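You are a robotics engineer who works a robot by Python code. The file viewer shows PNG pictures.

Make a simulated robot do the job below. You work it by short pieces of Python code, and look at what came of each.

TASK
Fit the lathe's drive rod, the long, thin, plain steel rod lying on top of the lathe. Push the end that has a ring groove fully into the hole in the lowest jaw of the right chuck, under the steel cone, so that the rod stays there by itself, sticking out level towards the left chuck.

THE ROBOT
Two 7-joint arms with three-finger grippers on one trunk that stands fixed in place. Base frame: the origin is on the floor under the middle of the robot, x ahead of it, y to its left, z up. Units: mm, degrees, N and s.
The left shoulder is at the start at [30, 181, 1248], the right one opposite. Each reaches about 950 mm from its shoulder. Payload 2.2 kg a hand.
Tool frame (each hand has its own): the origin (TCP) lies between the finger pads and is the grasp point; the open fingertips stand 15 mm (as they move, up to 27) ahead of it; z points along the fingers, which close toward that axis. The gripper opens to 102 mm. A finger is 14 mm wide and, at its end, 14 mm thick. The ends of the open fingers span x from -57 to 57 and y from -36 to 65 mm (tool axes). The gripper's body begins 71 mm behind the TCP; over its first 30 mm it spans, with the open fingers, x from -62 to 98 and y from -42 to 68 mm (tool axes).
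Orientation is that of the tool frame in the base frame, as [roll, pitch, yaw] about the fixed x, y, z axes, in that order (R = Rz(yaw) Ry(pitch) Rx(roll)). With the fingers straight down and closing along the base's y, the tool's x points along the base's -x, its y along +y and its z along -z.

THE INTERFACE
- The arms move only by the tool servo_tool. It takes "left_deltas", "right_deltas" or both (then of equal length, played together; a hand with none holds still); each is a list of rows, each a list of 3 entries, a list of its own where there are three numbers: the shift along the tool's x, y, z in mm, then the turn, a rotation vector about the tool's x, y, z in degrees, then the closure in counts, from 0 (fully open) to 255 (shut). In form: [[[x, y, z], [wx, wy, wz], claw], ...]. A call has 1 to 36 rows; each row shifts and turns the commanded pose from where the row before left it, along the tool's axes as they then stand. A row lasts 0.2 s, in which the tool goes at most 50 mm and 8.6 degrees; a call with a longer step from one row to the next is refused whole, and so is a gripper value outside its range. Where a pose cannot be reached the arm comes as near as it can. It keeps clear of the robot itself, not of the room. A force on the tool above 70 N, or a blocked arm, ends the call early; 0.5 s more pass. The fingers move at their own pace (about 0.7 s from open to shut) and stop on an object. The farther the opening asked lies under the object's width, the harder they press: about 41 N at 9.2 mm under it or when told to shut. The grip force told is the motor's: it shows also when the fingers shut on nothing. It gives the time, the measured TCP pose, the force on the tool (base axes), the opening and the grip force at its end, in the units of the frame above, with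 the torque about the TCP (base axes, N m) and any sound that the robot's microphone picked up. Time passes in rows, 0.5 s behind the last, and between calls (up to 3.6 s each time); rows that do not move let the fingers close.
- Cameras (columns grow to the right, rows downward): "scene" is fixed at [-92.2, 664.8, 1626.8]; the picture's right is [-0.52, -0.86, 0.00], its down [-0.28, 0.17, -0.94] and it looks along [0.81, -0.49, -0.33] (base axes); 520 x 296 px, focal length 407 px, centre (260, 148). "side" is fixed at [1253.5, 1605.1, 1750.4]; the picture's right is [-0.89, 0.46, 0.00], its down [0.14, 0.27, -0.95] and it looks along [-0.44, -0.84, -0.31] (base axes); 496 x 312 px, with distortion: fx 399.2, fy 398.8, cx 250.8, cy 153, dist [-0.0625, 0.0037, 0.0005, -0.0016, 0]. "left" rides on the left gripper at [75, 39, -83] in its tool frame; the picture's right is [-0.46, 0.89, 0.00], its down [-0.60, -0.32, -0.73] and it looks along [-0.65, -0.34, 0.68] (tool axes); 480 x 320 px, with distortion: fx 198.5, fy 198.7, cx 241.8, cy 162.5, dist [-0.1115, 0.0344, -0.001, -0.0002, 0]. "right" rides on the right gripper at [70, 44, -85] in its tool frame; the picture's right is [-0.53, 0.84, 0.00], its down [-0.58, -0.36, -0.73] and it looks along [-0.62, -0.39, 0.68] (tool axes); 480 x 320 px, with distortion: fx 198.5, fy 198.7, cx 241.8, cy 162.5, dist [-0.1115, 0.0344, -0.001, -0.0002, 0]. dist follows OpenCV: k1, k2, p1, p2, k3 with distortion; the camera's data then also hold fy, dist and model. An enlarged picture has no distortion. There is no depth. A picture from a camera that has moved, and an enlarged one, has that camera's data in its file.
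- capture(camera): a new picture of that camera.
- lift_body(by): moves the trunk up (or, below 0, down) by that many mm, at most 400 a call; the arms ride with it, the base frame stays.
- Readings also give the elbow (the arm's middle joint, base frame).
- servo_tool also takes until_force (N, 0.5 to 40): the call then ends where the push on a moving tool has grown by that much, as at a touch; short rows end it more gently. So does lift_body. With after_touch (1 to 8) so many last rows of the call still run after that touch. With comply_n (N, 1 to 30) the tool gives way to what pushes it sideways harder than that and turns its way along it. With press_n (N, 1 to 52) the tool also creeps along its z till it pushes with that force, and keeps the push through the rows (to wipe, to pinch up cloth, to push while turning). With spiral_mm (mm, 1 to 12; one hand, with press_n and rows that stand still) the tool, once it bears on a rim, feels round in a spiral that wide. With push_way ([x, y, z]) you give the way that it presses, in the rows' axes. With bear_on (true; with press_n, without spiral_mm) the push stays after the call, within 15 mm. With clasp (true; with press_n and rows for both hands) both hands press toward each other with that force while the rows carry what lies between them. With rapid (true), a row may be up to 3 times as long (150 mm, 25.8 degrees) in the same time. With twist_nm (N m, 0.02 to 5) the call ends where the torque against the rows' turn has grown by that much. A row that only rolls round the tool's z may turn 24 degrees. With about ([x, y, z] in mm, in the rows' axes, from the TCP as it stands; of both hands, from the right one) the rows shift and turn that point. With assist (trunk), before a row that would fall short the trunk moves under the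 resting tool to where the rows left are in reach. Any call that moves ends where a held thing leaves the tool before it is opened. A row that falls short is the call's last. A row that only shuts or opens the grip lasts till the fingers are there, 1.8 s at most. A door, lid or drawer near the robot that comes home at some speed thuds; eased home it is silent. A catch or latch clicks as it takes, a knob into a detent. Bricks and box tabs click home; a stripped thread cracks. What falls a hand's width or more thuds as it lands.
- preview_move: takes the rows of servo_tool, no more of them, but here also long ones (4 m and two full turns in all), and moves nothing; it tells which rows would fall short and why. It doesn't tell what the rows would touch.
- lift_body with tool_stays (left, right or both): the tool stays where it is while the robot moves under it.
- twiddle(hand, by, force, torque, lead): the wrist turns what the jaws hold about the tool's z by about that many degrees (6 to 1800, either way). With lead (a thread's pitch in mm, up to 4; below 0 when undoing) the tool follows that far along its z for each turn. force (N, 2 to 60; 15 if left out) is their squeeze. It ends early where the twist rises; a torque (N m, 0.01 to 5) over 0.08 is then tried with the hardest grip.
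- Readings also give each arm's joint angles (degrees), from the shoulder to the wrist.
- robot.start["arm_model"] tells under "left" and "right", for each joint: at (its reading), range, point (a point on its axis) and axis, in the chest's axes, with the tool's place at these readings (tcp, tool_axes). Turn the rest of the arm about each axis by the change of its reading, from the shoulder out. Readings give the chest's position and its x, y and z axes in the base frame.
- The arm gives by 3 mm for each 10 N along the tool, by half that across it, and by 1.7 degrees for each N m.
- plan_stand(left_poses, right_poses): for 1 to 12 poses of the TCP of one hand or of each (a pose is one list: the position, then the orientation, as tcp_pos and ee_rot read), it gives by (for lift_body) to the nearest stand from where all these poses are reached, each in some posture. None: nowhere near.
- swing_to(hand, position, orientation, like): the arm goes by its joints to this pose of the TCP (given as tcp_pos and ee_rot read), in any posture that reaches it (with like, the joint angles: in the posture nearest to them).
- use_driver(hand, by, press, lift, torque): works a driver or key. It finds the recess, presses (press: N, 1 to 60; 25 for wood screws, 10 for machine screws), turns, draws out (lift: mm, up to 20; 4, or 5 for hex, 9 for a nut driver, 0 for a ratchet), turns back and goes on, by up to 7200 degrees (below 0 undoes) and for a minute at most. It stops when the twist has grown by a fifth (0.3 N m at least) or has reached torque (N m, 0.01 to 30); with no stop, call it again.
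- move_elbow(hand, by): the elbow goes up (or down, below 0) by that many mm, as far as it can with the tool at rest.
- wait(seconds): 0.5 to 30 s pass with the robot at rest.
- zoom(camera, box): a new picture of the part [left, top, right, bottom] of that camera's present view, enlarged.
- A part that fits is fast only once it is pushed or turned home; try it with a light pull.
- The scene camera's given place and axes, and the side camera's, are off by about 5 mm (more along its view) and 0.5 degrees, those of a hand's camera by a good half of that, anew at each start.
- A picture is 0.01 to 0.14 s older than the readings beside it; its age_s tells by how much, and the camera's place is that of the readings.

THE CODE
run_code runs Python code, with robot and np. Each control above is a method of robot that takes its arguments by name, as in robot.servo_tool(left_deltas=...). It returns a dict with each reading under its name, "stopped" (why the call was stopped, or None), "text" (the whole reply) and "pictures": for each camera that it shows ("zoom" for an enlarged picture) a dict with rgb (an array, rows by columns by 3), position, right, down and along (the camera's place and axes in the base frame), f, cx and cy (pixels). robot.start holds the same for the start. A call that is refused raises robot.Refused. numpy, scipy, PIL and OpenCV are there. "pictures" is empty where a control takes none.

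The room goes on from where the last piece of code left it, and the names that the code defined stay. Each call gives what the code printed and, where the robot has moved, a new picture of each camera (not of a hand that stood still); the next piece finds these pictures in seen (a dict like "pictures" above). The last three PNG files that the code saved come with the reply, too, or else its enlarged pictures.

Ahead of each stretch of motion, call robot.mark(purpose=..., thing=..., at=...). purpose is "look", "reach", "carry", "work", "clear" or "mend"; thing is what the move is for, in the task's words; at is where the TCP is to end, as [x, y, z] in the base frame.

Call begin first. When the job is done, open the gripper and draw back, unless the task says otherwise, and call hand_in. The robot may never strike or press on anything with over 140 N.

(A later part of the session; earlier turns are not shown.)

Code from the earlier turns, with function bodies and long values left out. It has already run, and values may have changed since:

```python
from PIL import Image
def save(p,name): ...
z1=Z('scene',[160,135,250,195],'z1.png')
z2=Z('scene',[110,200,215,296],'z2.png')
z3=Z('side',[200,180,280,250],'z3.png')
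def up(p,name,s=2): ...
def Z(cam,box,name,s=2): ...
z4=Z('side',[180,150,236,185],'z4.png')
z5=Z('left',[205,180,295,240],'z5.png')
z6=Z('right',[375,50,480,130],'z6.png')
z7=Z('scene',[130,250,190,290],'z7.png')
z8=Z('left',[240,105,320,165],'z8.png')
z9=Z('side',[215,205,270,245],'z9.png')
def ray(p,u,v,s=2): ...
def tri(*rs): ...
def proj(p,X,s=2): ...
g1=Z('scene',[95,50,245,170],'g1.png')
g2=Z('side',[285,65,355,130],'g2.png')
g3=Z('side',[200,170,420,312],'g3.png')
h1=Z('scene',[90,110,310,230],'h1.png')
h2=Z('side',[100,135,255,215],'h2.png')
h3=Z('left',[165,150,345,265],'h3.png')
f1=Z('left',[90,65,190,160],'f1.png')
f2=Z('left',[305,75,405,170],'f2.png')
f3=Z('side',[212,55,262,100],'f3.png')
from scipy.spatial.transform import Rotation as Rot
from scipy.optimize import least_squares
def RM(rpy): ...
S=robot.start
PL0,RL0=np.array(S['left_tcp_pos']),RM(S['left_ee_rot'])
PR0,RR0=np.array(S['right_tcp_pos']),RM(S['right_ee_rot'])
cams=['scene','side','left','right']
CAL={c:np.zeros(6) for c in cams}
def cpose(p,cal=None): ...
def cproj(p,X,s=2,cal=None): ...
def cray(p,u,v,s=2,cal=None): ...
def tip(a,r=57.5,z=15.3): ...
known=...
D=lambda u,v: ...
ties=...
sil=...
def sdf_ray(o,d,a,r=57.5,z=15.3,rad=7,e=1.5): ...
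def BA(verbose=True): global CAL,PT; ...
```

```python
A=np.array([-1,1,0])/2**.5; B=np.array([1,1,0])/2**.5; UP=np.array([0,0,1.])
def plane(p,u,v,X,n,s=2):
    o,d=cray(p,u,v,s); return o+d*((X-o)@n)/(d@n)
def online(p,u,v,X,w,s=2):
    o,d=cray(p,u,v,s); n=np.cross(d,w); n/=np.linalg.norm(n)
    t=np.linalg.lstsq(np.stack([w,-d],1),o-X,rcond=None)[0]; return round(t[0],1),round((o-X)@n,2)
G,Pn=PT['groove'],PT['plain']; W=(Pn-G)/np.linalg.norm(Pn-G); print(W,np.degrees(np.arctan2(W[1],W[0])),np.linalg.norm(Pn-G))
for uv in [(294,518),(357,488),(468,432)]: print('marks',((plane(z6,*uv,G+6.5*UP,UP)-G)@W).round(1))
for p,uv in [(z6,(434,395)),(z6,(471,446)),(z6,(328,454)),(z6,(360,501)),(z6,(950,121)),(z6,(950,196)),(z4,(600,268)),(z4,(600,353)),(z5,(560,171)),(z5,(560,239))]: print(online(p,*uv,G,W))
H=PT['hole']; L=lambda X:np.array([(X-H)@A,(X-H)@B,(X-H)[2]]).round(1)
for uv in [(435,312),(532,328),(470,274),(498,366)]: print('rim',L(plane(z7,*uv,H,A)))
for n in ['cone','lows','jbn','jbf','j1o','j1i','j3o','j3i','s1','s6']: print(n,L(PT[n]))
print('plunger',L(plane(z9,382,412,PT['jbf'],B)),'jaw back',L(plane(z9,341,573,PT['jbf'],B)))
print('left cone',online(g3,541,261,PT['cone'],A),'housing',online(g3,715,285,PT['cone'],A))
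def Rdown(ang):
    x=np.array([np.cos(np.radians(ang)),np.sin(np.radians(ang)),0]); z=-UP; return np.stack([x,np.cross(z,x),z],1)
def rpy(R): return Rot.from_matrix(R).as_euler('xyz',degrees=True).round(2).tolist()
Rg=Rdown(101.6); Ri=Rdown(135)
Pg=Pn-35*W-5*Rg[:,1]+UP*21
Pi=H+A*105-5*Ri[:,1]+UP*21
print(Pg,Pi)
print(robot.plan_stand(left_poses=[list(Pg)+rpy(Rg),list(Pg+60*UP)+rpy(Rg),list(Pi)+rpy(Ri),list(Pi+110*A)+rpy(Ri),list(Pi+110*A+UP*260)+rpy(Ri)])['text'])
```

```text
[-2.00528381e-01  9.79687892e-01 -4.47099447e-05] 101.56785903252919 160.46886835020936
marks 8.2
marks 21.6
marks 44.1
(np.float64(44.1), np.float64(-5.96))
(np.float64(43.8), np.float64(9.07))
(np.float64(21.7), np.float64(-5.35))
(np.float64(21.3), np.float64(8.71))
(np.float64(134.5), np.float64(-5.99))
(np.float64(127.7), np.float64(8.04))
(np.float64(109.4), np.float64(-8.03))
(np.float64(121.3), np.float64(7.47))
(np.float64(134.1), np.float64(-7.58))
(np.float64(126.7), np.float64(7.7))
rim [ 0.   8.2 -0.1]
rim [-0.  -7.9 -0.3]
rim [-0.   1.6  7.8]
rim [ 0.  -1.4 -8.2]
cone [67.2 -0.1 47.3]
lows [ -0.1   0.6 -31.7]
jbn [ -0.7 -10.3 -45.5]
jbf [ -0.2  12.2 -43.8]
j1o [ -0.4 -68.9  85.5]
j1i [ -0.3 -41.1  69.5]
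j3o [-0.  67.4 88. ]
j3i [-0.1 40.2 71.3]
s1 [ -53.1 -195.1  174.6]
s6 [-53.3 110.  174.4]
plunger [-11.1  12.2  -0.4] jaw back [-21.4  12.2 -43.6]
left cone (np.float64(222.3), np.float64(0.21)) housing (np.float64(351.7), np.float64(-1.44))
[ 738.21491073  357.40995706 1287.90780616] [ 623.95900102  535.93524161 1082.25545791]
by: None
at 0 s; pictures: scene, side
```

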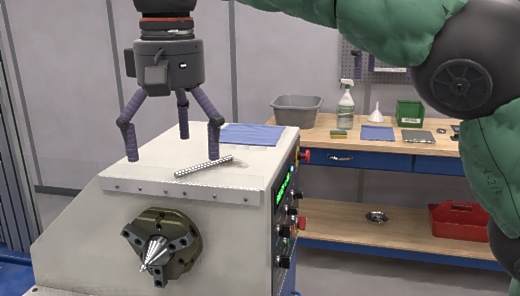

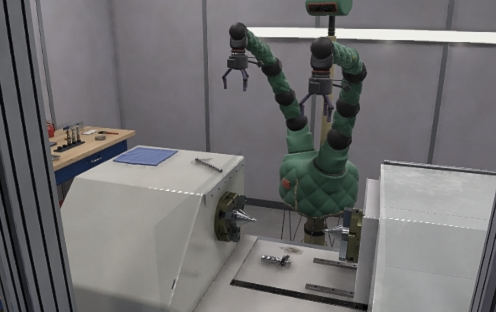

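```python
M=robot.start['arm_model']['left']
def FK(q,cp=None,ca=None):
    cp=np.array(S['chest position']) if cp is None else np.array(cp); ca=np.array(S['chest axes']).T if ca is None else np.array(ca).T
    R=np.eye(3);t=np.zeros(3);pts=[]
    for i in range(7):
        p=np.array(M['point'][i]);ax=np.array(M['axis'][i]);ax=ax/np.linalg.norm(ax)
        pts.append(R@p+t)
        Q=Rot.from_rotvec(ax*np.radians(q[i]-M['at'][i])).as_matrix()
        t=R@(p-Q@p)+t;R=R@Q
    return cp+ca@(R@np.array(M['tcp'])+t), ca@R@np.array(M['tool_axes']).T, [cp+ca@p for p in pts]
q0=np.array(M['at']); lo,hi=np.array(M['range']).T
def IK(P,R,q=q0,dz=0):
    cp=np.array(S['chest position'])+dz*UP
    def r(x):
        p,Rr,_=FK(x,cp); return np.concatenate([p-P,np.degrees(Rot.from_matrix(Rr@R.T).as_rotvec())*4,(x-q)*0.01])
    s=least_squares(r,np.clip(q,lo+3.1,hi-3.1),bounds=(lo+3,hi-3)); return s.x.round(0),np.linalg.norm(s.fun[:6]).round(1),FK(s.x,cp)[2]
def lean(R,t): return R@Rot.from_rotvec([-np.radians(t),0,0]).as_matrix()
for dz in (0,100,200):
  for t in (0,10,20,30,40):
    q,e,pts=IK(Pg,lean(Rg,t),dz=dz); q2,e2,pts2=IK(Pi,lean(Ri,t),dz=dz)
    print(dz,t,'grasp',q,e,'ins',q2,e2)
for t in (0,5,10,15,20,25,30):
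    print(t,robot.plan_stand(left_poses=[list(Pg)+rpy(lean(Rg,t))])['text'],robot.plan_stand(left_poses=[list(Pi)+rpy(lean(Ri,t))])['text'])
```

```text
0 0 grasp [  6.  66. -11.  18. -21.  99. -90.] 36.9 ins [ 28.  53.   2.  44. -19.  73. -69.] 0.0
0 10 grasp [  6.  65. -11.  18. -21.  94. -90.] 9.0 ins [ 27.  42.   8.  57. -25.  56. -62.] 0.0
0 20 grasp [  6.  45.  -2.  43. -22.  71. -84.] 0.0 ins [ 26.  34.  14.  66. -35.  42. -52.] 0.0
0 30 grasp [  6.  34.   5.  58. -25.  52. -80.] 0.0 ins [ 26.  27.  21.  71. -53.  31. -35.] 0.0
0 40 grasp [  6.  26.   9.  68. -32.  36. -73.] 0.0 ins [ 25.  16.  41.  65. -77.  26. -12.] 0.0
100 0 grasp [  9.  73. -11.  18. -20.  94. -90.] 16.0 ins [ 30.  59.   4.  44. -19.  64. -68.] 0.0
100 10 grasp [  9.  56.  -2.  37. -21.  76. -86.] 0.0 ins [ 30.  49.  11.  56. -27.  48. -61.] 0.0
100 20 grasp [  9.  43.   5.  54. -23.  56. -81.] 0.0 ins [ 29.  41.  17.  64. -41.  34. -47.] 0.0
100 30 grasp [  9.  34.  10.  65. -29.  39. -75.] 0.0 ins [ 29.  32.  31.  63. -64.  25. -25.] 0.0
100 40 grasp [ 10.  28.  15.  73. -41.  24. -63.] 0.0 ins [ 29.  20.  59.  47. -86.  23.  -4.] 0.0
200 0 grasp [ 11.  80. -11.  18. -20.  89. -90.] 4.5 ins [ 33.  71.   2.  37. -19.  60. -69.] 0.0
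200 10 grasp [ 11.  57.   3.  44. -22.  63. -84.] 0.0 ins [ 32.  60.  11.  50. -28.  42. -60.] 0.0
200 20 grasp [ 12.  46.   9.  57. -26.  45. -79.] 0.0 ins [ 32.  52.  19.  57. -46.  28. -43.] 0.0
200 30 grasp [ 12.  39.  14.  66. -35.  29. -70.] 0.0 ins [ 32.  41.  41.  49. -71.  22. -19.] 0.0
200 40 grasp [ 13.  31.  25.  69. -57.  16. -49.] 0.0 ins [ 32.  32.  69.  26. -90.  20.  -2.] 0.0
0 by: None by: None
5 by: None by: 0.0
10 by: None by: 0.0
15 by: 200.0 by: 0.0
20 by: 200.0 by: 0.0
25 by: 200.0 by: 0.0
30 by: 200.0 by: 0.0
at 0 s; pictures: scene, side
```

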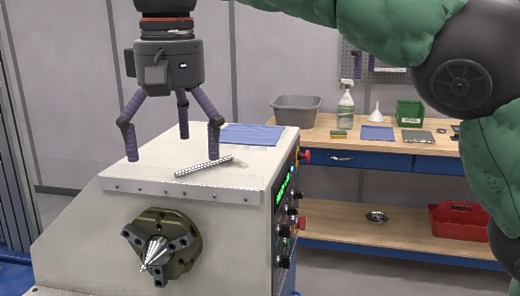

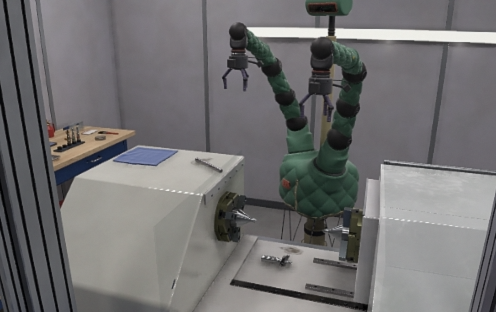

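```python
def rows_from(P0,R0,poses,claws):
    rows=[];P,R=np.array(P0),R0
    if np.isscalar(claws): claws=[claws]*len(poses)
    for (p,r),c in zip(poses,claws):
        rows.append([(R.T@(p-P)).tolist(),np.degrees(Rot.from_matrix(R.T@r).as_rotvec()).tolist(),int(round(c))]);P,R=p,r
    return rows
for t in (0,5,10,13,16,20):
    r=robot.preview_move(left_deltas=rows_from(PL0,RL0,[(Pg,lean(Rg,t))],0))
    print(t,IK(Pg,lean(Rg,t))[1],r['text'])
for t in (11,12,13,14):
    print(t,robot.plan_stand(left_poses=[list(Pg)+rpy(lean(Rg,t))])['text'])
```

```text
0 36.9 left hand would fall short: row 1 (row 1: the arm is stretched; short by 99.0 mm and 20.0 degrees; no clear posture reaches the last pose from here; it does with the tool turned by [6.0, -29.0, 0.0] degrees about the base axes; with assist the robot looks for a place from which the rows are in reach)
5 23.0 left hand would fall short: row 1 (row 1: the arm is stretched; short by 65.0 mm and 13.0 degrees; the last pose is in reach with the trunk moved by 100.0 mm; with assist the robot looks for a place from which the rows are in reach)
10 9.0 left hand would fall short: row 1 (row 1: the arm is stretched; short by 21.0 mm and 4.0 degrees; the last pose is in reach with the trunk moved by 50.0 mm; with assist the robot looks for a place from which the rows are in reach)
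13 0.6 every row is in reach
16 0.0 every row is in reach
20 0.0 every row is in reach
11 by: 200.0
12 by: 200.0
13 by: 200.0
14 by: 200.0
at 0 s; pictures: scene, side
```

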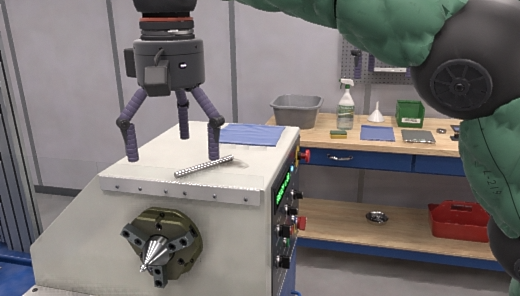

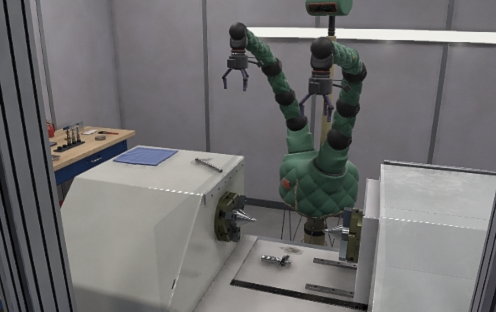

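```python
Rg5=lean(Rg,5)
C=Pn-35*W
Pg=C-Rg5@np.array([0,4.8,22.0]); Ph=Pg+40*UP
robot.mark(purpose='reach',thing='drive rod',at=Pg.round(1).tolist())
st=robot.lift_body(by=200,tool_stays='both'); print(st['text'])
def cur(st): return np.array(st['left_tcp_pos']),RM(st['left_ee_rot'])
def slerp(Ra,Rb,s): return Ra@Rot.from_rotvec(s*Rot.from_matrix(Ra.T@Rb).as_rotvec()).as_matrix()
def ease(n): 
    s=np.arange(1,n+1)/n; return s*s*(3-2*s)
def bez(ps,s):
    ps=[np.array(p,float) for p in ps]
    while len(ps)>1: ps=[a*(1-s)+b*s for a,b in zip(ps,ps[1:])]
    return ps[0]
P,R=cur(st); ss=ease(16)
poses=[(bez([P,Ph+60*UP-40*Rg[:,1],Ph],s),slerp(R,Rg5,s)) for s in ss]
rows=rows_from(P,R,poses,130*np.minimum(1,ss*1.3))
print(max(np.linalg.norm(r[0]) for r in rows),max(np.linalg.norm(r[1]) for r in rows))
print(robot.preview_move(left_deltas=rows+rows_from(Ph,Rg5,[(Pg-3*UP,Rg5)],130))['text'])
```

```text
time: 3.6
left_tcp_pos: [402.7, 496.8, 1457.8]
left_ee_rot: [-179.9, -0.1, -180.0]
left_ft_force: [-0.6, -0.4, 0.0]
left_moment: [0.02, -0.02, -0.03]
left_finger_gap: 99.9
left_gripper_force: 0.0
left_joint angles: [29.7, 1.1, 10.6, 89.2, -18.5, 69.9, -24.7]
left_elbow: [97.9, 341.3, 1772.6]
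right_tcp_pos: [494.4, 36.3, 1504.1]
right_ee_rot: [-179.9, -0.1, -180.0]
right_ft_force: [-0.3, -0.1, 0.1]
right_moment: [0.0, -0.02, 0.0]
right_finger_gap: 99.8
right_gripper_force: 0.1
right_joint angles: [-33.2, 27.9, 4.1, 82.3, -17.1, 77.6, 38.6]
right_elbow: [212.0, -174.5, 1772.2]
trunk travel left (down, up): [-532.0, 8.0]
chest position: [3.4, 2.3, 1444.9]
chest axes: [[1.0, 0.0, -0.0025], [0.0, 1.0, -0.0015], [0.0025, 0.0015, 1.0]]
43.38831682664708 7.3251038551808785
every row is in reach
at 4 s; pictures: scene, side
```

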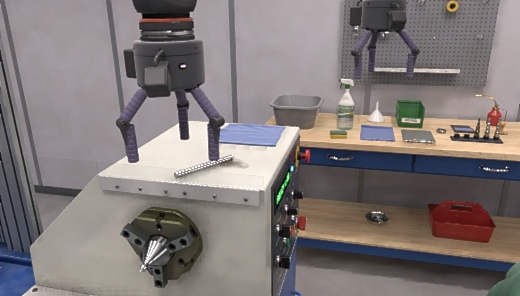

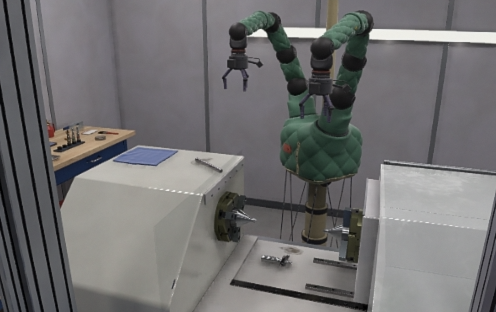

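```python
def Z(cam,box,name,s=2):
    r=robot.zoom(camera=cam,box=box); p=r['pictures']['zoom']; p['cam']=cam
    if name: up(p,name,s)
    return p
st1=st
st=robot.servo_tool(left_deltas=rows); print(st['text']); print(Ph,rpy(Rg5))
st2=st
k1=Z('scene',[150,110,250,185],'k1.png')
k2=Z('side',[180,120,260,180],'k2.png')
k3=Z('left',[120,40,360,200],'k3.png')
```

```text
time: 8.0
left_tcp_pos: [736.1, 354.3, 1331.0]
left_ee_rot: [175.0, -0.2, 101.8]
left_ft_force: [0.3, 0.2, -0.1]
left_moment: [0.02, 0.0, 0.01]
left_finger_gap: 48.2
left_gripper_force: 0.1
left_joint angles: [9.7, 60.6, -1.3, 35.0, -20.6, 77.5, -85.9]
left_elbow: [369.2, 287.3, 1570.3]
right_tcp_pos: [494.3, 36.5, 1504.6]
right_ee_rot: [-179.9, -0.1, -179.9]
right_ft_force: [0.7, -0.7, 0.2]
right_moment: [-0.02, -0.02, 0.02]
right_finger_gap: 99.8
right_gripper_force: 0.1
right_joint angles: [-33.4, 27.7, 4.1, 82.5, -17.1, 77.6, 38.8]
right_elbow: [213.6, -175.7, 1772.2]
left joints allow a turn about the tool's z of: [80.0, -260.0]
trunk travel left (down, up): [-532.0, 8.0]
chest position: [4.6, 1.0, 1445.9]
chest axes: [[1.0, 0.0, -0.0037], [0.0, 1.0, -0.0011], [0.0037, 0.0011, 1.0]]
[ 736.55045477  357.06829332 1328.40574195] [175.0, 0.0, 101.6]
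at 8 s; pictures: scene, left, side, k1.png, k2.png, k3.png
```

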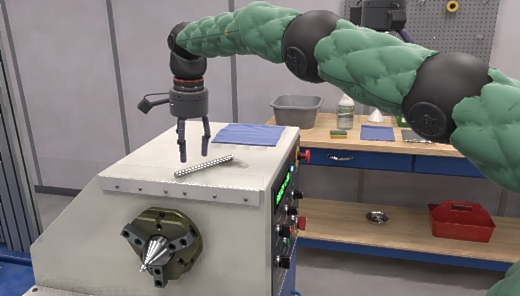

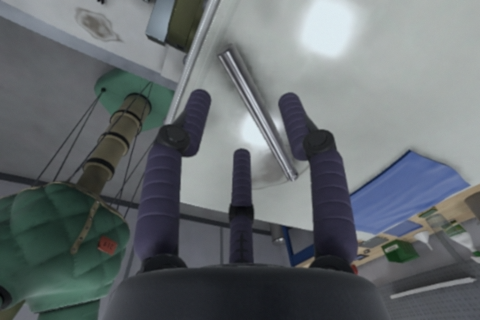

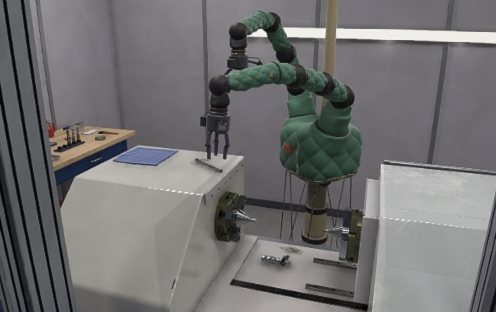

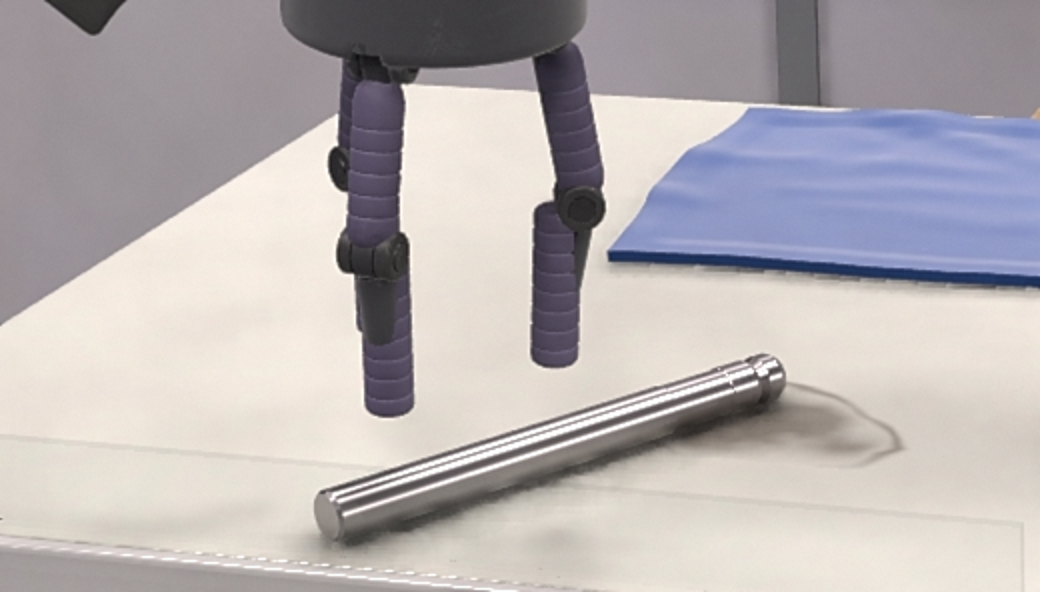

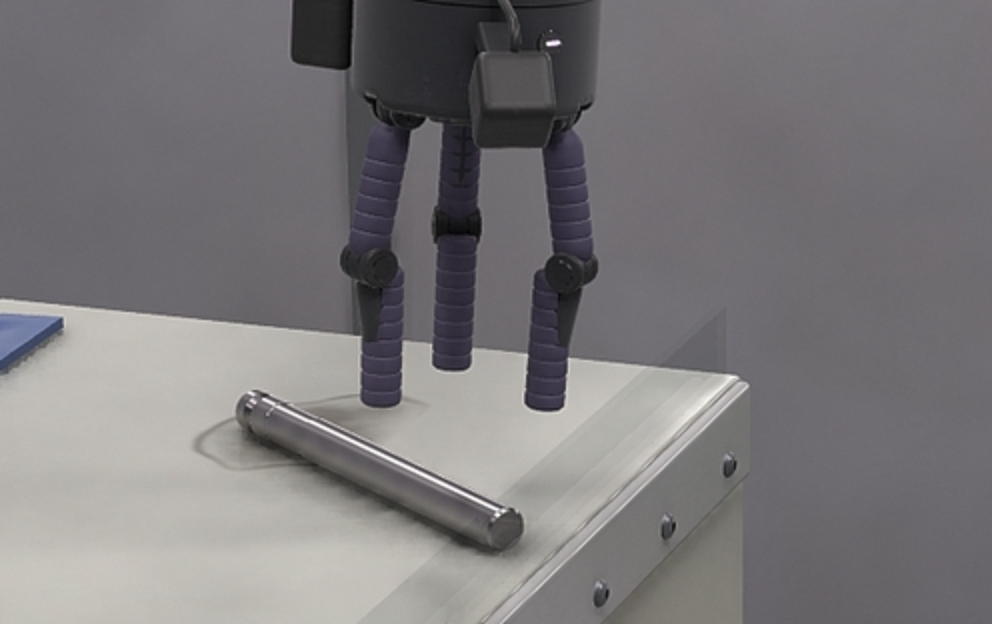

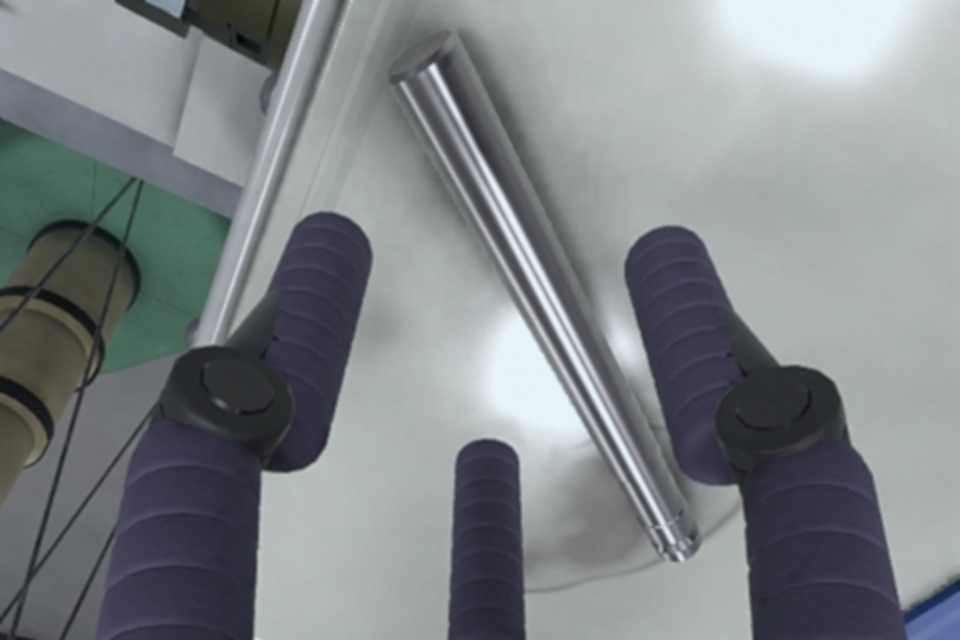

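```python
P,R=cur(st)
T=lambda X:(R.T@(X-P)).round(1)
a=tri(cray(k1,389.5,409),cray(k2,545,406.5)); b=tri(cray(k1,555,360),cray(k2,452,366))
print(a,T(a[0]),tip(-30,32,27)); print(b,T(b[0]),tip(210,32,27))
print(cproj(k2,P+R@tip(90,32,27)),'vs 381,403')
print('rod in hand cam',cproj(k3,Pn),cproj(k3,G))
for an in (-30,90,210): print(cproj(k3,P+R@tip(an,32,27)))
print(T(Pn),T(G))
for uv in [(392,85),(462,42),(520,311),(580,285),(647,527),(689,513)]: print(online(k3,*uv,G,W))
```

```text
(array([ 715.8,  379.3, 1303.3]), [0.2, 0.2]) [ 28.5 -17.1  26.4] [ 27.71281292 -16.          27.        ]
(array([ 726.9,  324.7, 1303.3]), [0.4, 0.4]) [-27.2 -17.4  26.2] [-27.71281292 -16.          27.        ]
[377.302816   404.66991623] vs 381,403
rod in hand cam [409.74666471  54.26880953] [674.7876863  545.20908072]
[330.27332791 244.35504139]
[663.36359568 256.19321492]
[487.44105734 456.60960135]
[37.4  2.2 64.7] [-123.1    1.6   64. ]
(np.float64(157.9), np.float64(-5.54))
(np.float64(157.4), np.float64(9.33))
(np.float64(102.9), np.float64(-5.75))
(np.float64(101.1), np.float64(9.18))
(np.float64(14.2), np.float64(-4.84))
(np.float64(11.6), np.float64(8.49))
at 8 s; pictures: none, as the robot has not moved
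```

```python
d=np.diff(np.r_[0,ease(7)])
st=robot.servo_tool(left_deltas=[[[1.5*k,-1.0*k,43.0*k],[0,0,0],130] for k in d],until_force=4); print(st['text'])
k4=Z('scene',[160,135,240,190],'k4.png')
if st['stopped'] is None:
    st=robot.servo_tool(left_deltas=[[[0,0,0],[0,0,0],255]]); print(st['text'])
k5=Z('side',[185,140,245,180],'k5.png')
k6=Z('scene',[160,135,240,190],'k6.png')
```

```text
time: 9.8
left_tcp_pos: [737.2, 355.6, 1314.0]
left_ee_rot: [175.2, -0.3, 101.8]
left_ft_force: [0.3, 0.1, 0.1]
left_moment: [0.03, -0.04, 0.03]
left_finger_gap: 48.2
left_gripper_force: 0.0
left_joint angles: [10.2, 61.5, -0.8, 34.9, -20.7, 76.3, -85.8]
left_elbow: [369.3, 287.2, 1565.7]
right_tcp_pos: [494.8, 36.5, 1504.4]
right_ee_rot: [-179.9, -0.1, -180.0]
right_ft_force: [-0.5, 0.1, -0.2]
right_moment: [0.0, 0.02, -0.01]
right_finger_gap: 99.8
right_gripper_force: 0.1
right_joint angles: [-33.4, 27.7, 4.1, 82.4, -17.1, 77.6, 38.8]
right_elbow: [213.6, -175.7, 1772.2]
left joints allow a turn about the tool's z of: [80.0, -260.0]
trunk travel left (down, up): [-530.0, 10.0]
chest position: [4.8, 0.9, 1445.8]
chest axes: [[1.0, 0.0, -0.0038], [0.0, 1.0, -0.0011], [0.0038, 0.0011, 1.0]]
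stopped in row 5 (left hand): the force on the tool changed by as much as was asked; the commanded pose now lies on the row's line, as far along as the tool got
at 10 s; pictures: scene, left, side, k4.png, k5.png, k6.png
```

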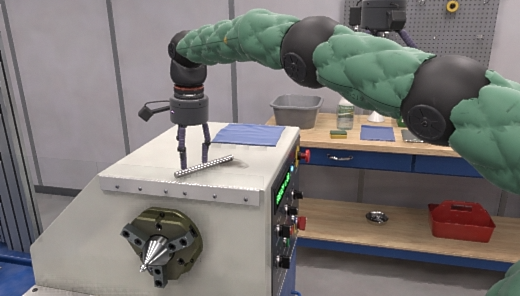

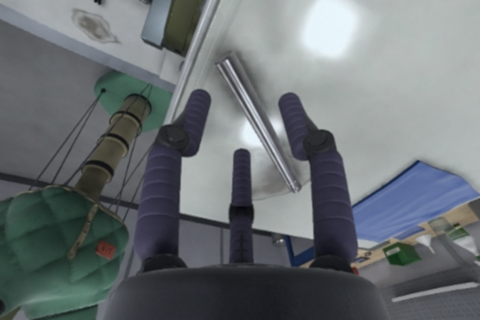

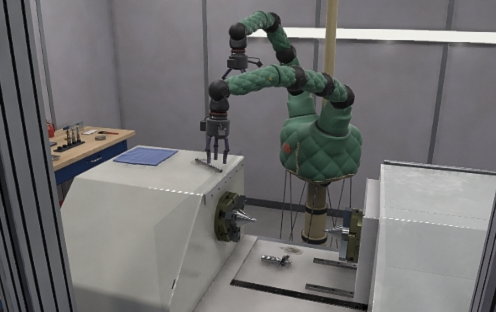

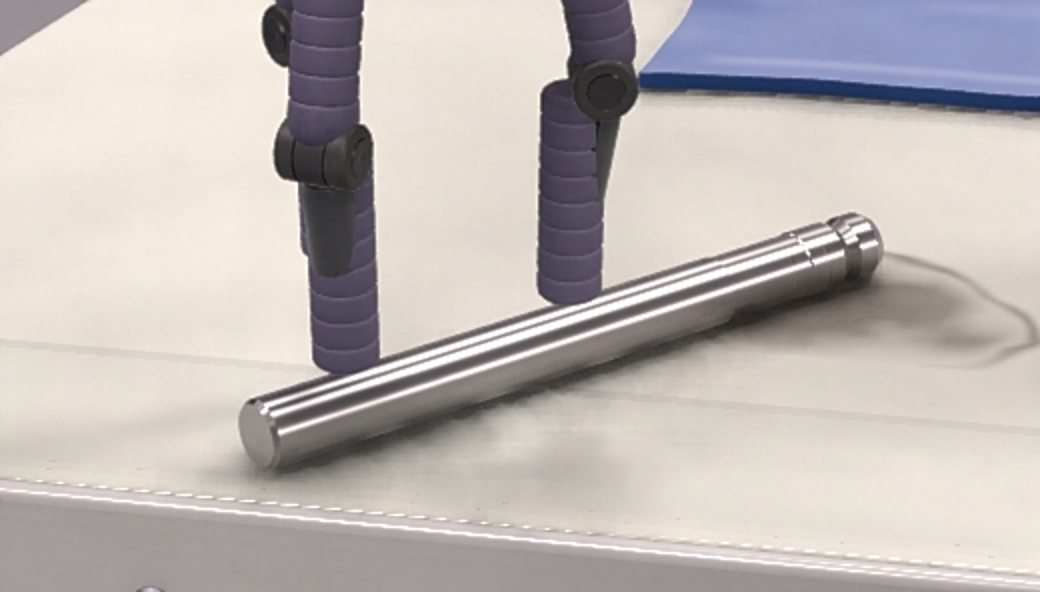

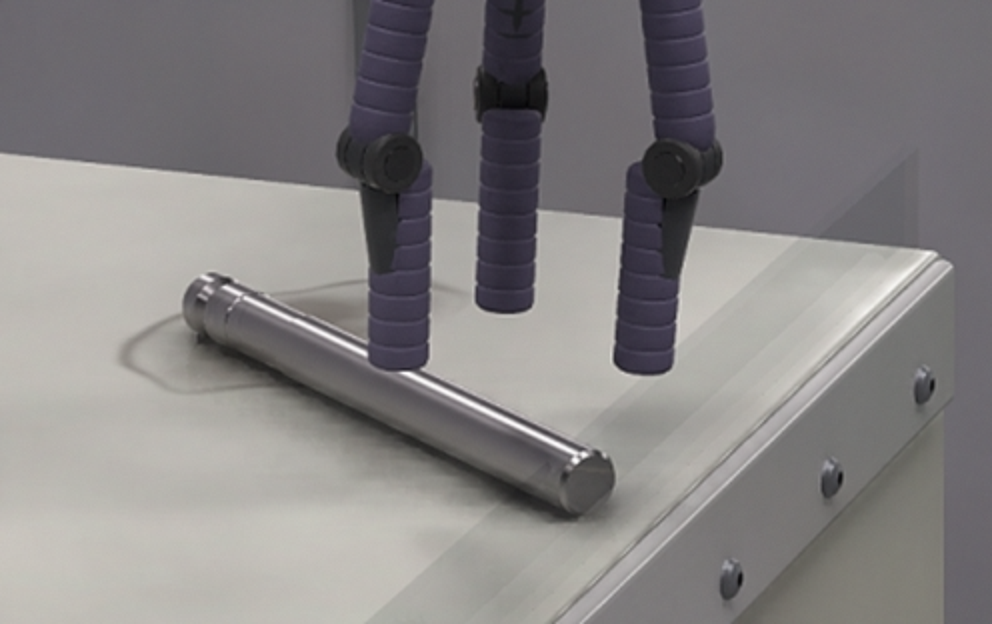

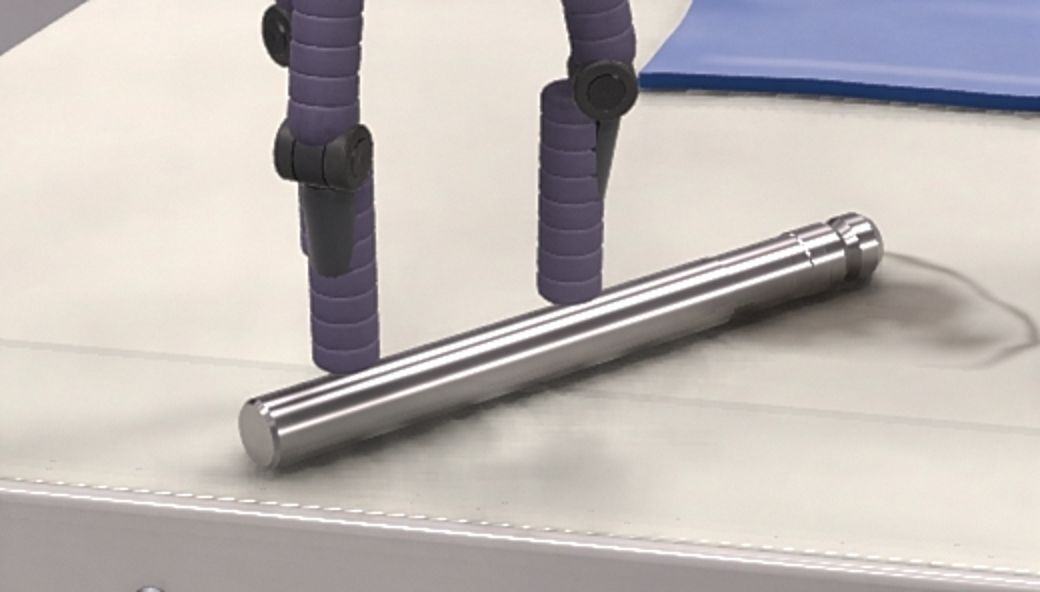

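```python
P,R=cur(st)
a=tri(cray(k4,346.5,362),cray(k5,643.5,369)); b=tri(cray(k4,569,294.5),cray(k5,504,307))
print(T(a[0]),T(b[0]),T(Pn),T(G))
dz=T(C)[2]+0.5-22.3; print(dz)
d=np.diff(np.r_[0,ease(7)])
st=robot.servo_tool(left_deltas=[[[0.7*k,-0.7*k,dz*k],[0,0,0],130] for k in d],until_force=8)
def show(st): print({k:st[k] for k in ['stopped','time','left_tcp_pos','left_ee_rot','left_ft_force','left_moment','left_finger_gap','left_gripper_force','left_joint angles']},[l for l in st['text'].split('\n') if not l.startswith(('left_','right_','chest','trunk','time'))])
show(st)
k4=Z('scene',[160,135,240,190],'k4.png')
if st['left_tcp_pos'][2]<1290.3:
    st=robot.servo_tool(left_deltas=[[[0,0,0],[0,0,0],255]]); show(st)
k5=Z('side',[185,140,245,180],'k5.png')
k6=Z('scene',[160,135,240,190],'k6.png')
```

```text
[ 27.1 -17.3  26.2] [-28.4 -17.3  26.1] [36.3  2.5 47.7] [-124.2    1.9   46.8]
25.7
{'stopped': "stopped in row 4 (left hand): the force on the tool changed by as much as was asked; the commanded pose now lies on the row's line, as far along as the tool got", 'time': 11.2, 'left_tcp_pos': [736.1, 357.9, 1313.2], 'left_ee_rot': [175.5, -0.7, 101.8], 'left_ft_force': [-3.4, 1.6, 2.4], 'left_moment': [0.15, 0.16, 0.05], 'left_finger_gap': 48.7, 'left_gripper_force': 2.2, 'left_joint angles': [10.3, 61.6, -0.8, 34.8, -21.0, 76.5, -85.8]} ["left joints allow a turn about the tool's z of: [80.0, -260.0]", "stopped in row 4 (left hand): the force on the tool changed by as much as was asked; the commanded pose now lies on the row's line, as far along as the tool got"]
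at 11 s; pictures: scene, side, k4.png, k5.png, k6.png
```

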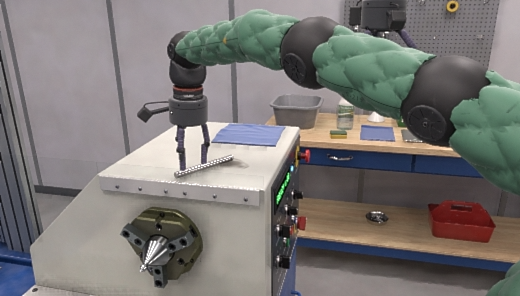

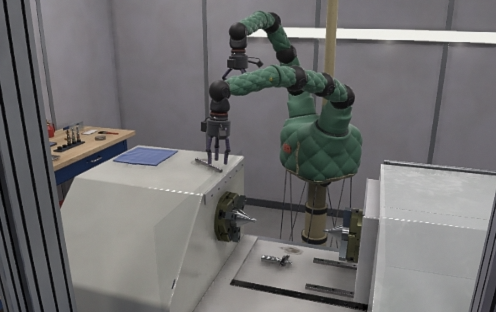

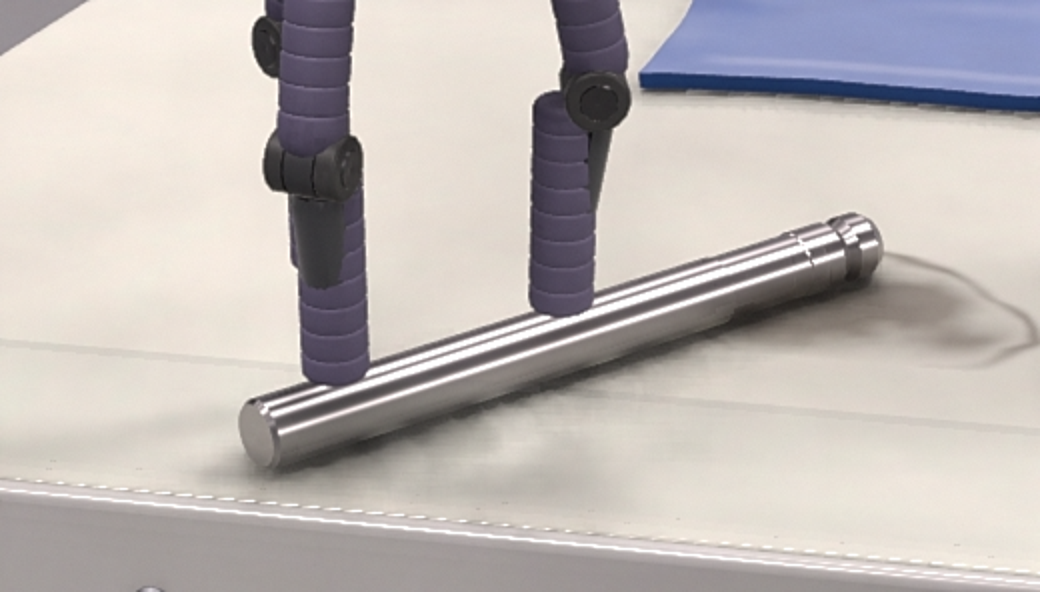

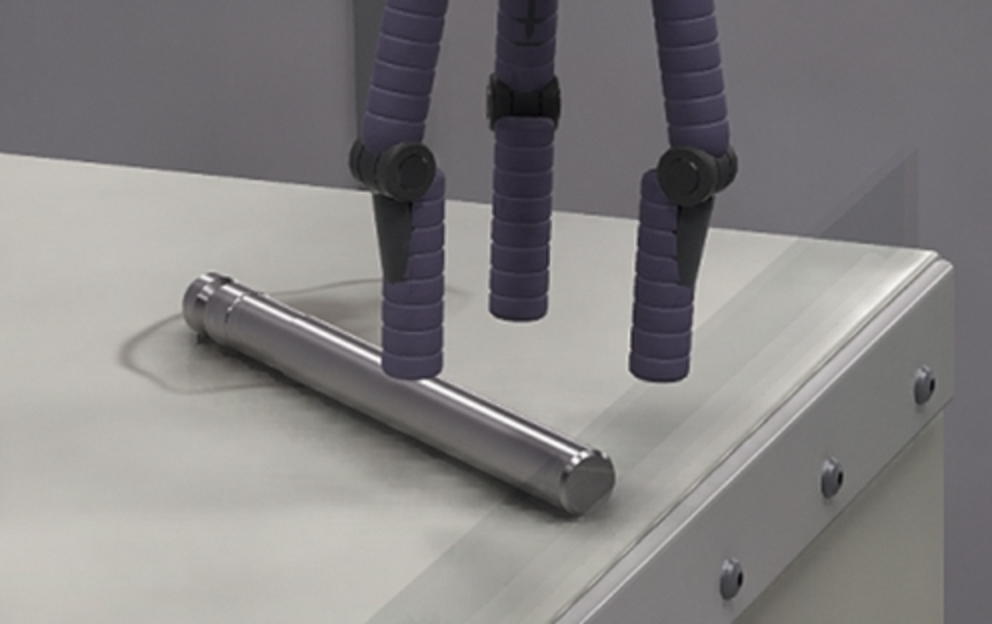

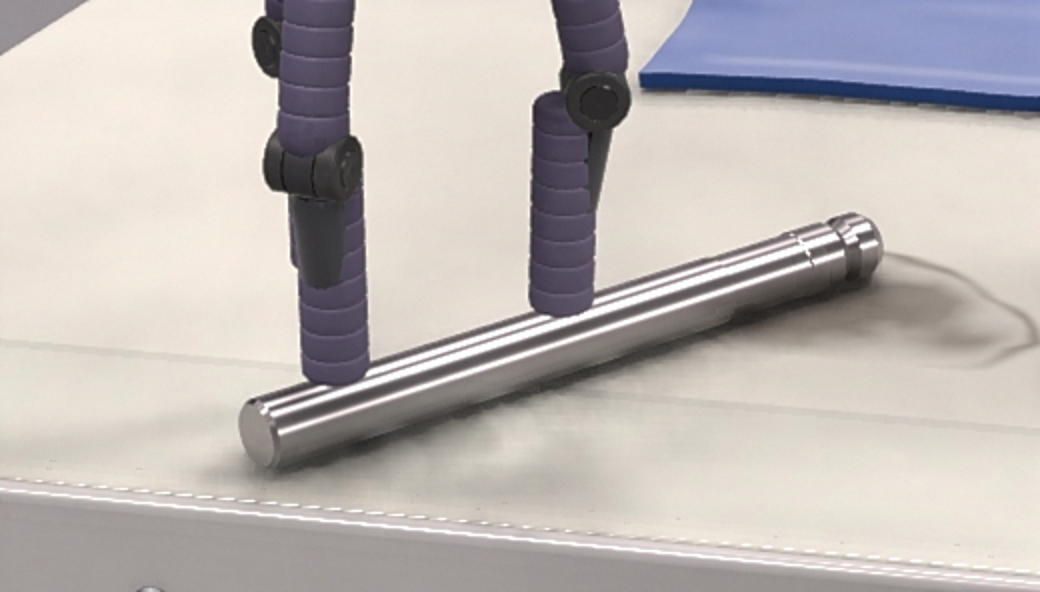

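```python
x=tri(cray(k1,1024,523),cray(k5,917,148)); print(x,L(x[0]))
print('rod plain',L(Pn))
P,R=cur(st)
for an in (-30,90,210): print(an,L(P+R@tip(an,32,27)))
def enh(p,name,s=2,sig=12,g=6):
    import cv2
    im=np.asarray(p['rgb']).astype(np.float32); im=cv2.GaussianBlur(im,(0,0),.8); bl=cv2.GaussianBlur(im,(0,0),sig)
    o=np.clip(0.5*bl+50+g*(im-bl),0,255).astype('uint8'); Image.fromarray(o).resize((o.shape[1]*s,o.shape[0]*s),Image.BICUBIC).save(name)
e1=Z('scene',[0,120,310,296],None); enh(e1,'e1.png')
e2=Z('side',[60,130,350,312],None); enh(e2,'e2.png')
e3=Z('left',[120,0,360,160],None); enh(e3,'e3.png',g=3)
```

```text
(array([ 585.7,  253.9, 1286.4]), [0.2, 0.2]) [ -67.4 -231.5  225.1]
rod plain [-75.6 -27.  205.7]
-30 [-69.1 -47.8 224.1]
90 [-118.6  -23.   227.5]
210 [-115.5  -78.2  223.4]
at 11 s; pictures: e1.png, e2.png, e3.png
```

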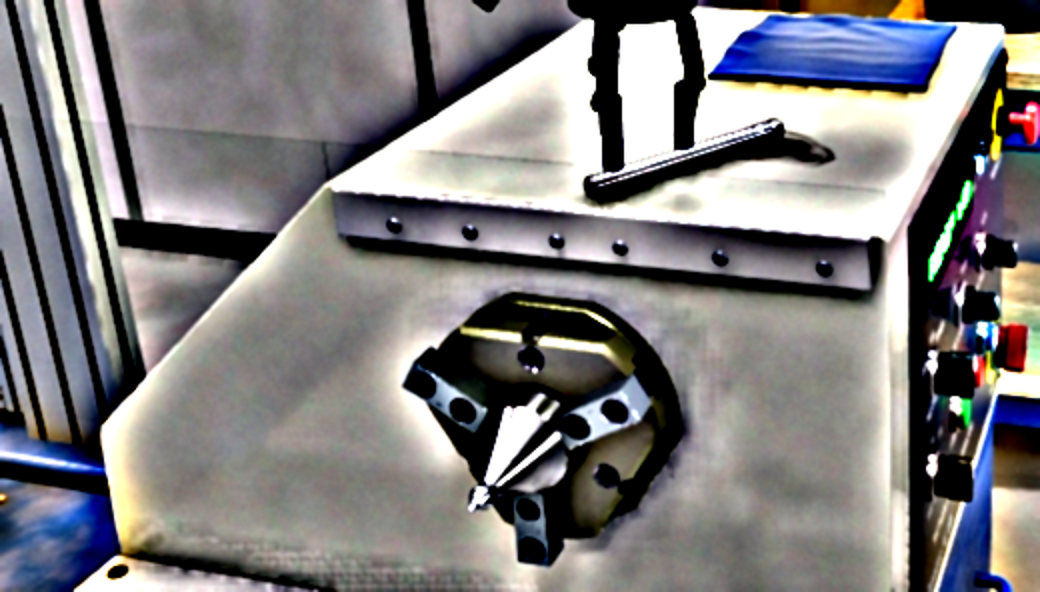

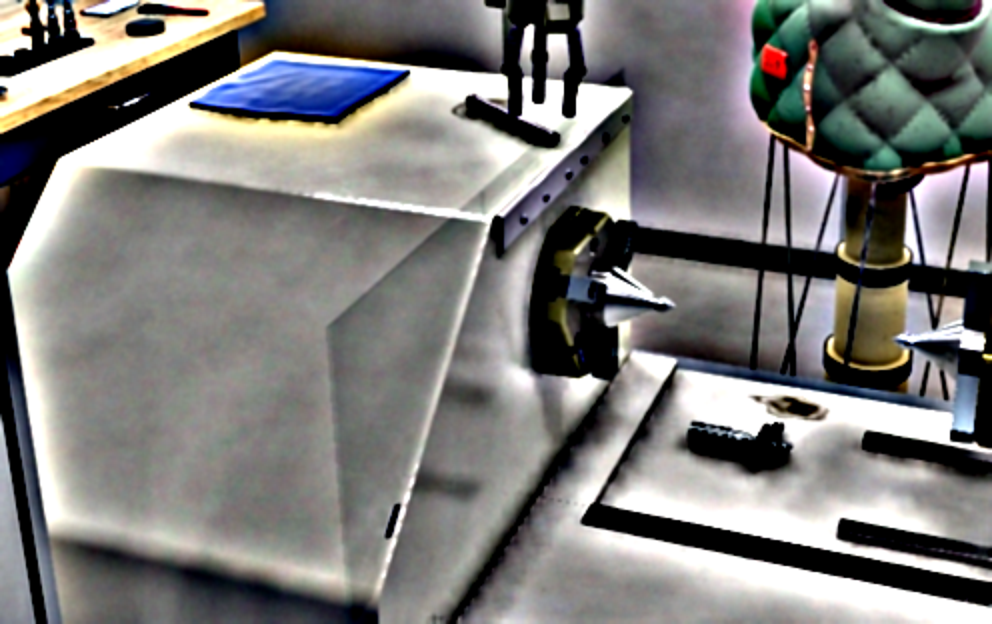

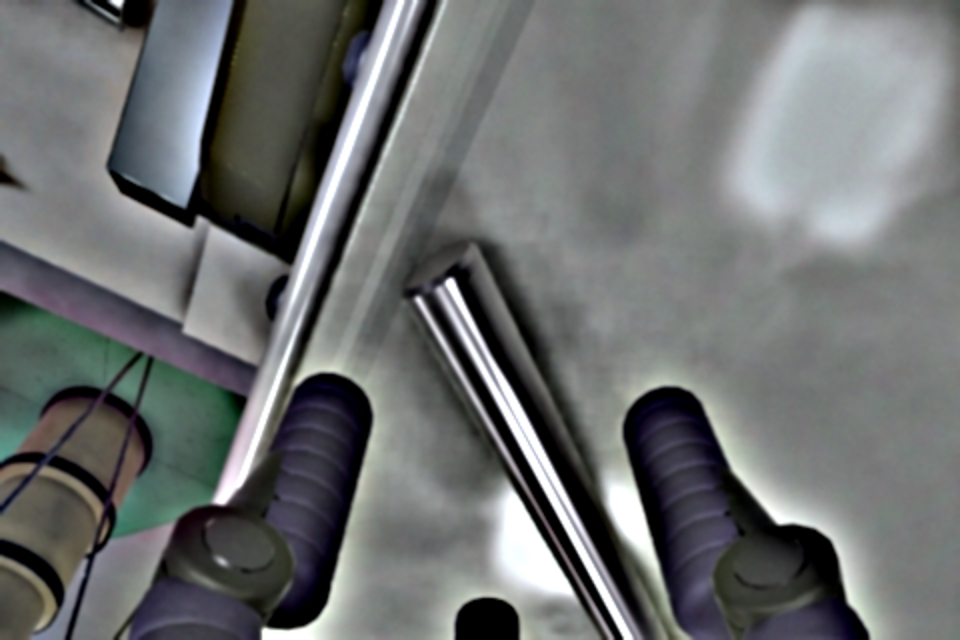

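```python
print('finger',L(tri(cray(k6,336,374),cray(k5,659.5,376))[0]))
Zt=np.array([0,0,1286.4]); Zb=np.array([0,0,1259.4])
for uv in [(533,0),(497,0),(478,0),(440,0),(440,205),(410,200),(395,200),(375,330),(348,330)]: print(uv,L(plane(e3,*uv,Zt,UP)),L(plane(e3,*uv,Zb,UP)))
print('scene',[L(plane(k6,*uv,Zt,UP)) for uv in [(0,340),(290,365),(600,391),(1030,428)]])
print('side top',[L(plane(k5,*uv,Zt,UP)) for uv in [(366,620),(790,256),(917,148)]],L(plane(e2,328,325,Zt,UP)))
print('side bottom',[L(plane(k5,*uv,Zb,UP)) for uv in [(482,620),(735,395),(900,250)]])
e4=Z('left',[180,20,260,100],'e4.png'); enh(e4,'e5.png',g=3,sig=25)
e6=Z('side',[222,140,252,165],None); enh(e6,'e6.png',g=4,sig=25)
```

```text
finger [-67.4 -49.5 224.2]
(533, 0) [-71.9   9.8 225.1] [-75.1  10.1 198.1]
(497, 0) [-68.1   7.8 225.1] [-70.5   7.5 198.1]
(478, 0) [-66.1   6.7 225.1] [-68.    6.2 198.1]
(440, 0) [-62.2   4.5 225.1] [-63.1   3.5 198.1]
(440, 205) [-71.6 -14.6 225.1] [-74.8 -20.1 198.1]
(410, 200) [-67.7 -16.  225.1] [-69.9 -21.8 198.1]
(395, 200) [-65.9 -17.  225.1] [-67.7 -23.  198.1]
(375, 330) [-70.3 -34.6 225.1] [-73.1 -44.6 198.1]
(348, 330) [-66.6 -36.5 225.1] [-68.6 -47.  198.1]
scene [array([-68. ,  25.8, 225.1]), array([-67.9, -39.3, 225.1]), array([ -68.2, -106.3,  225.1]), array([ -68.2, -195.8,  225.1])]
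side top [array([-69.7, 111.3, 225.1]), array([ -68. , -138.4,  225.1]), array([ -67.1, -230.8,  225.1])] [-68.9 434.7 225.1]
side bottom [array([-74.1,  40.8, 198.1]), array([ -72.7, -112.2,  198.1]), array([ -71.1, -229. ,  198.1])]
at 11 s; pictures: e4.png, e5.png, e6.png
```

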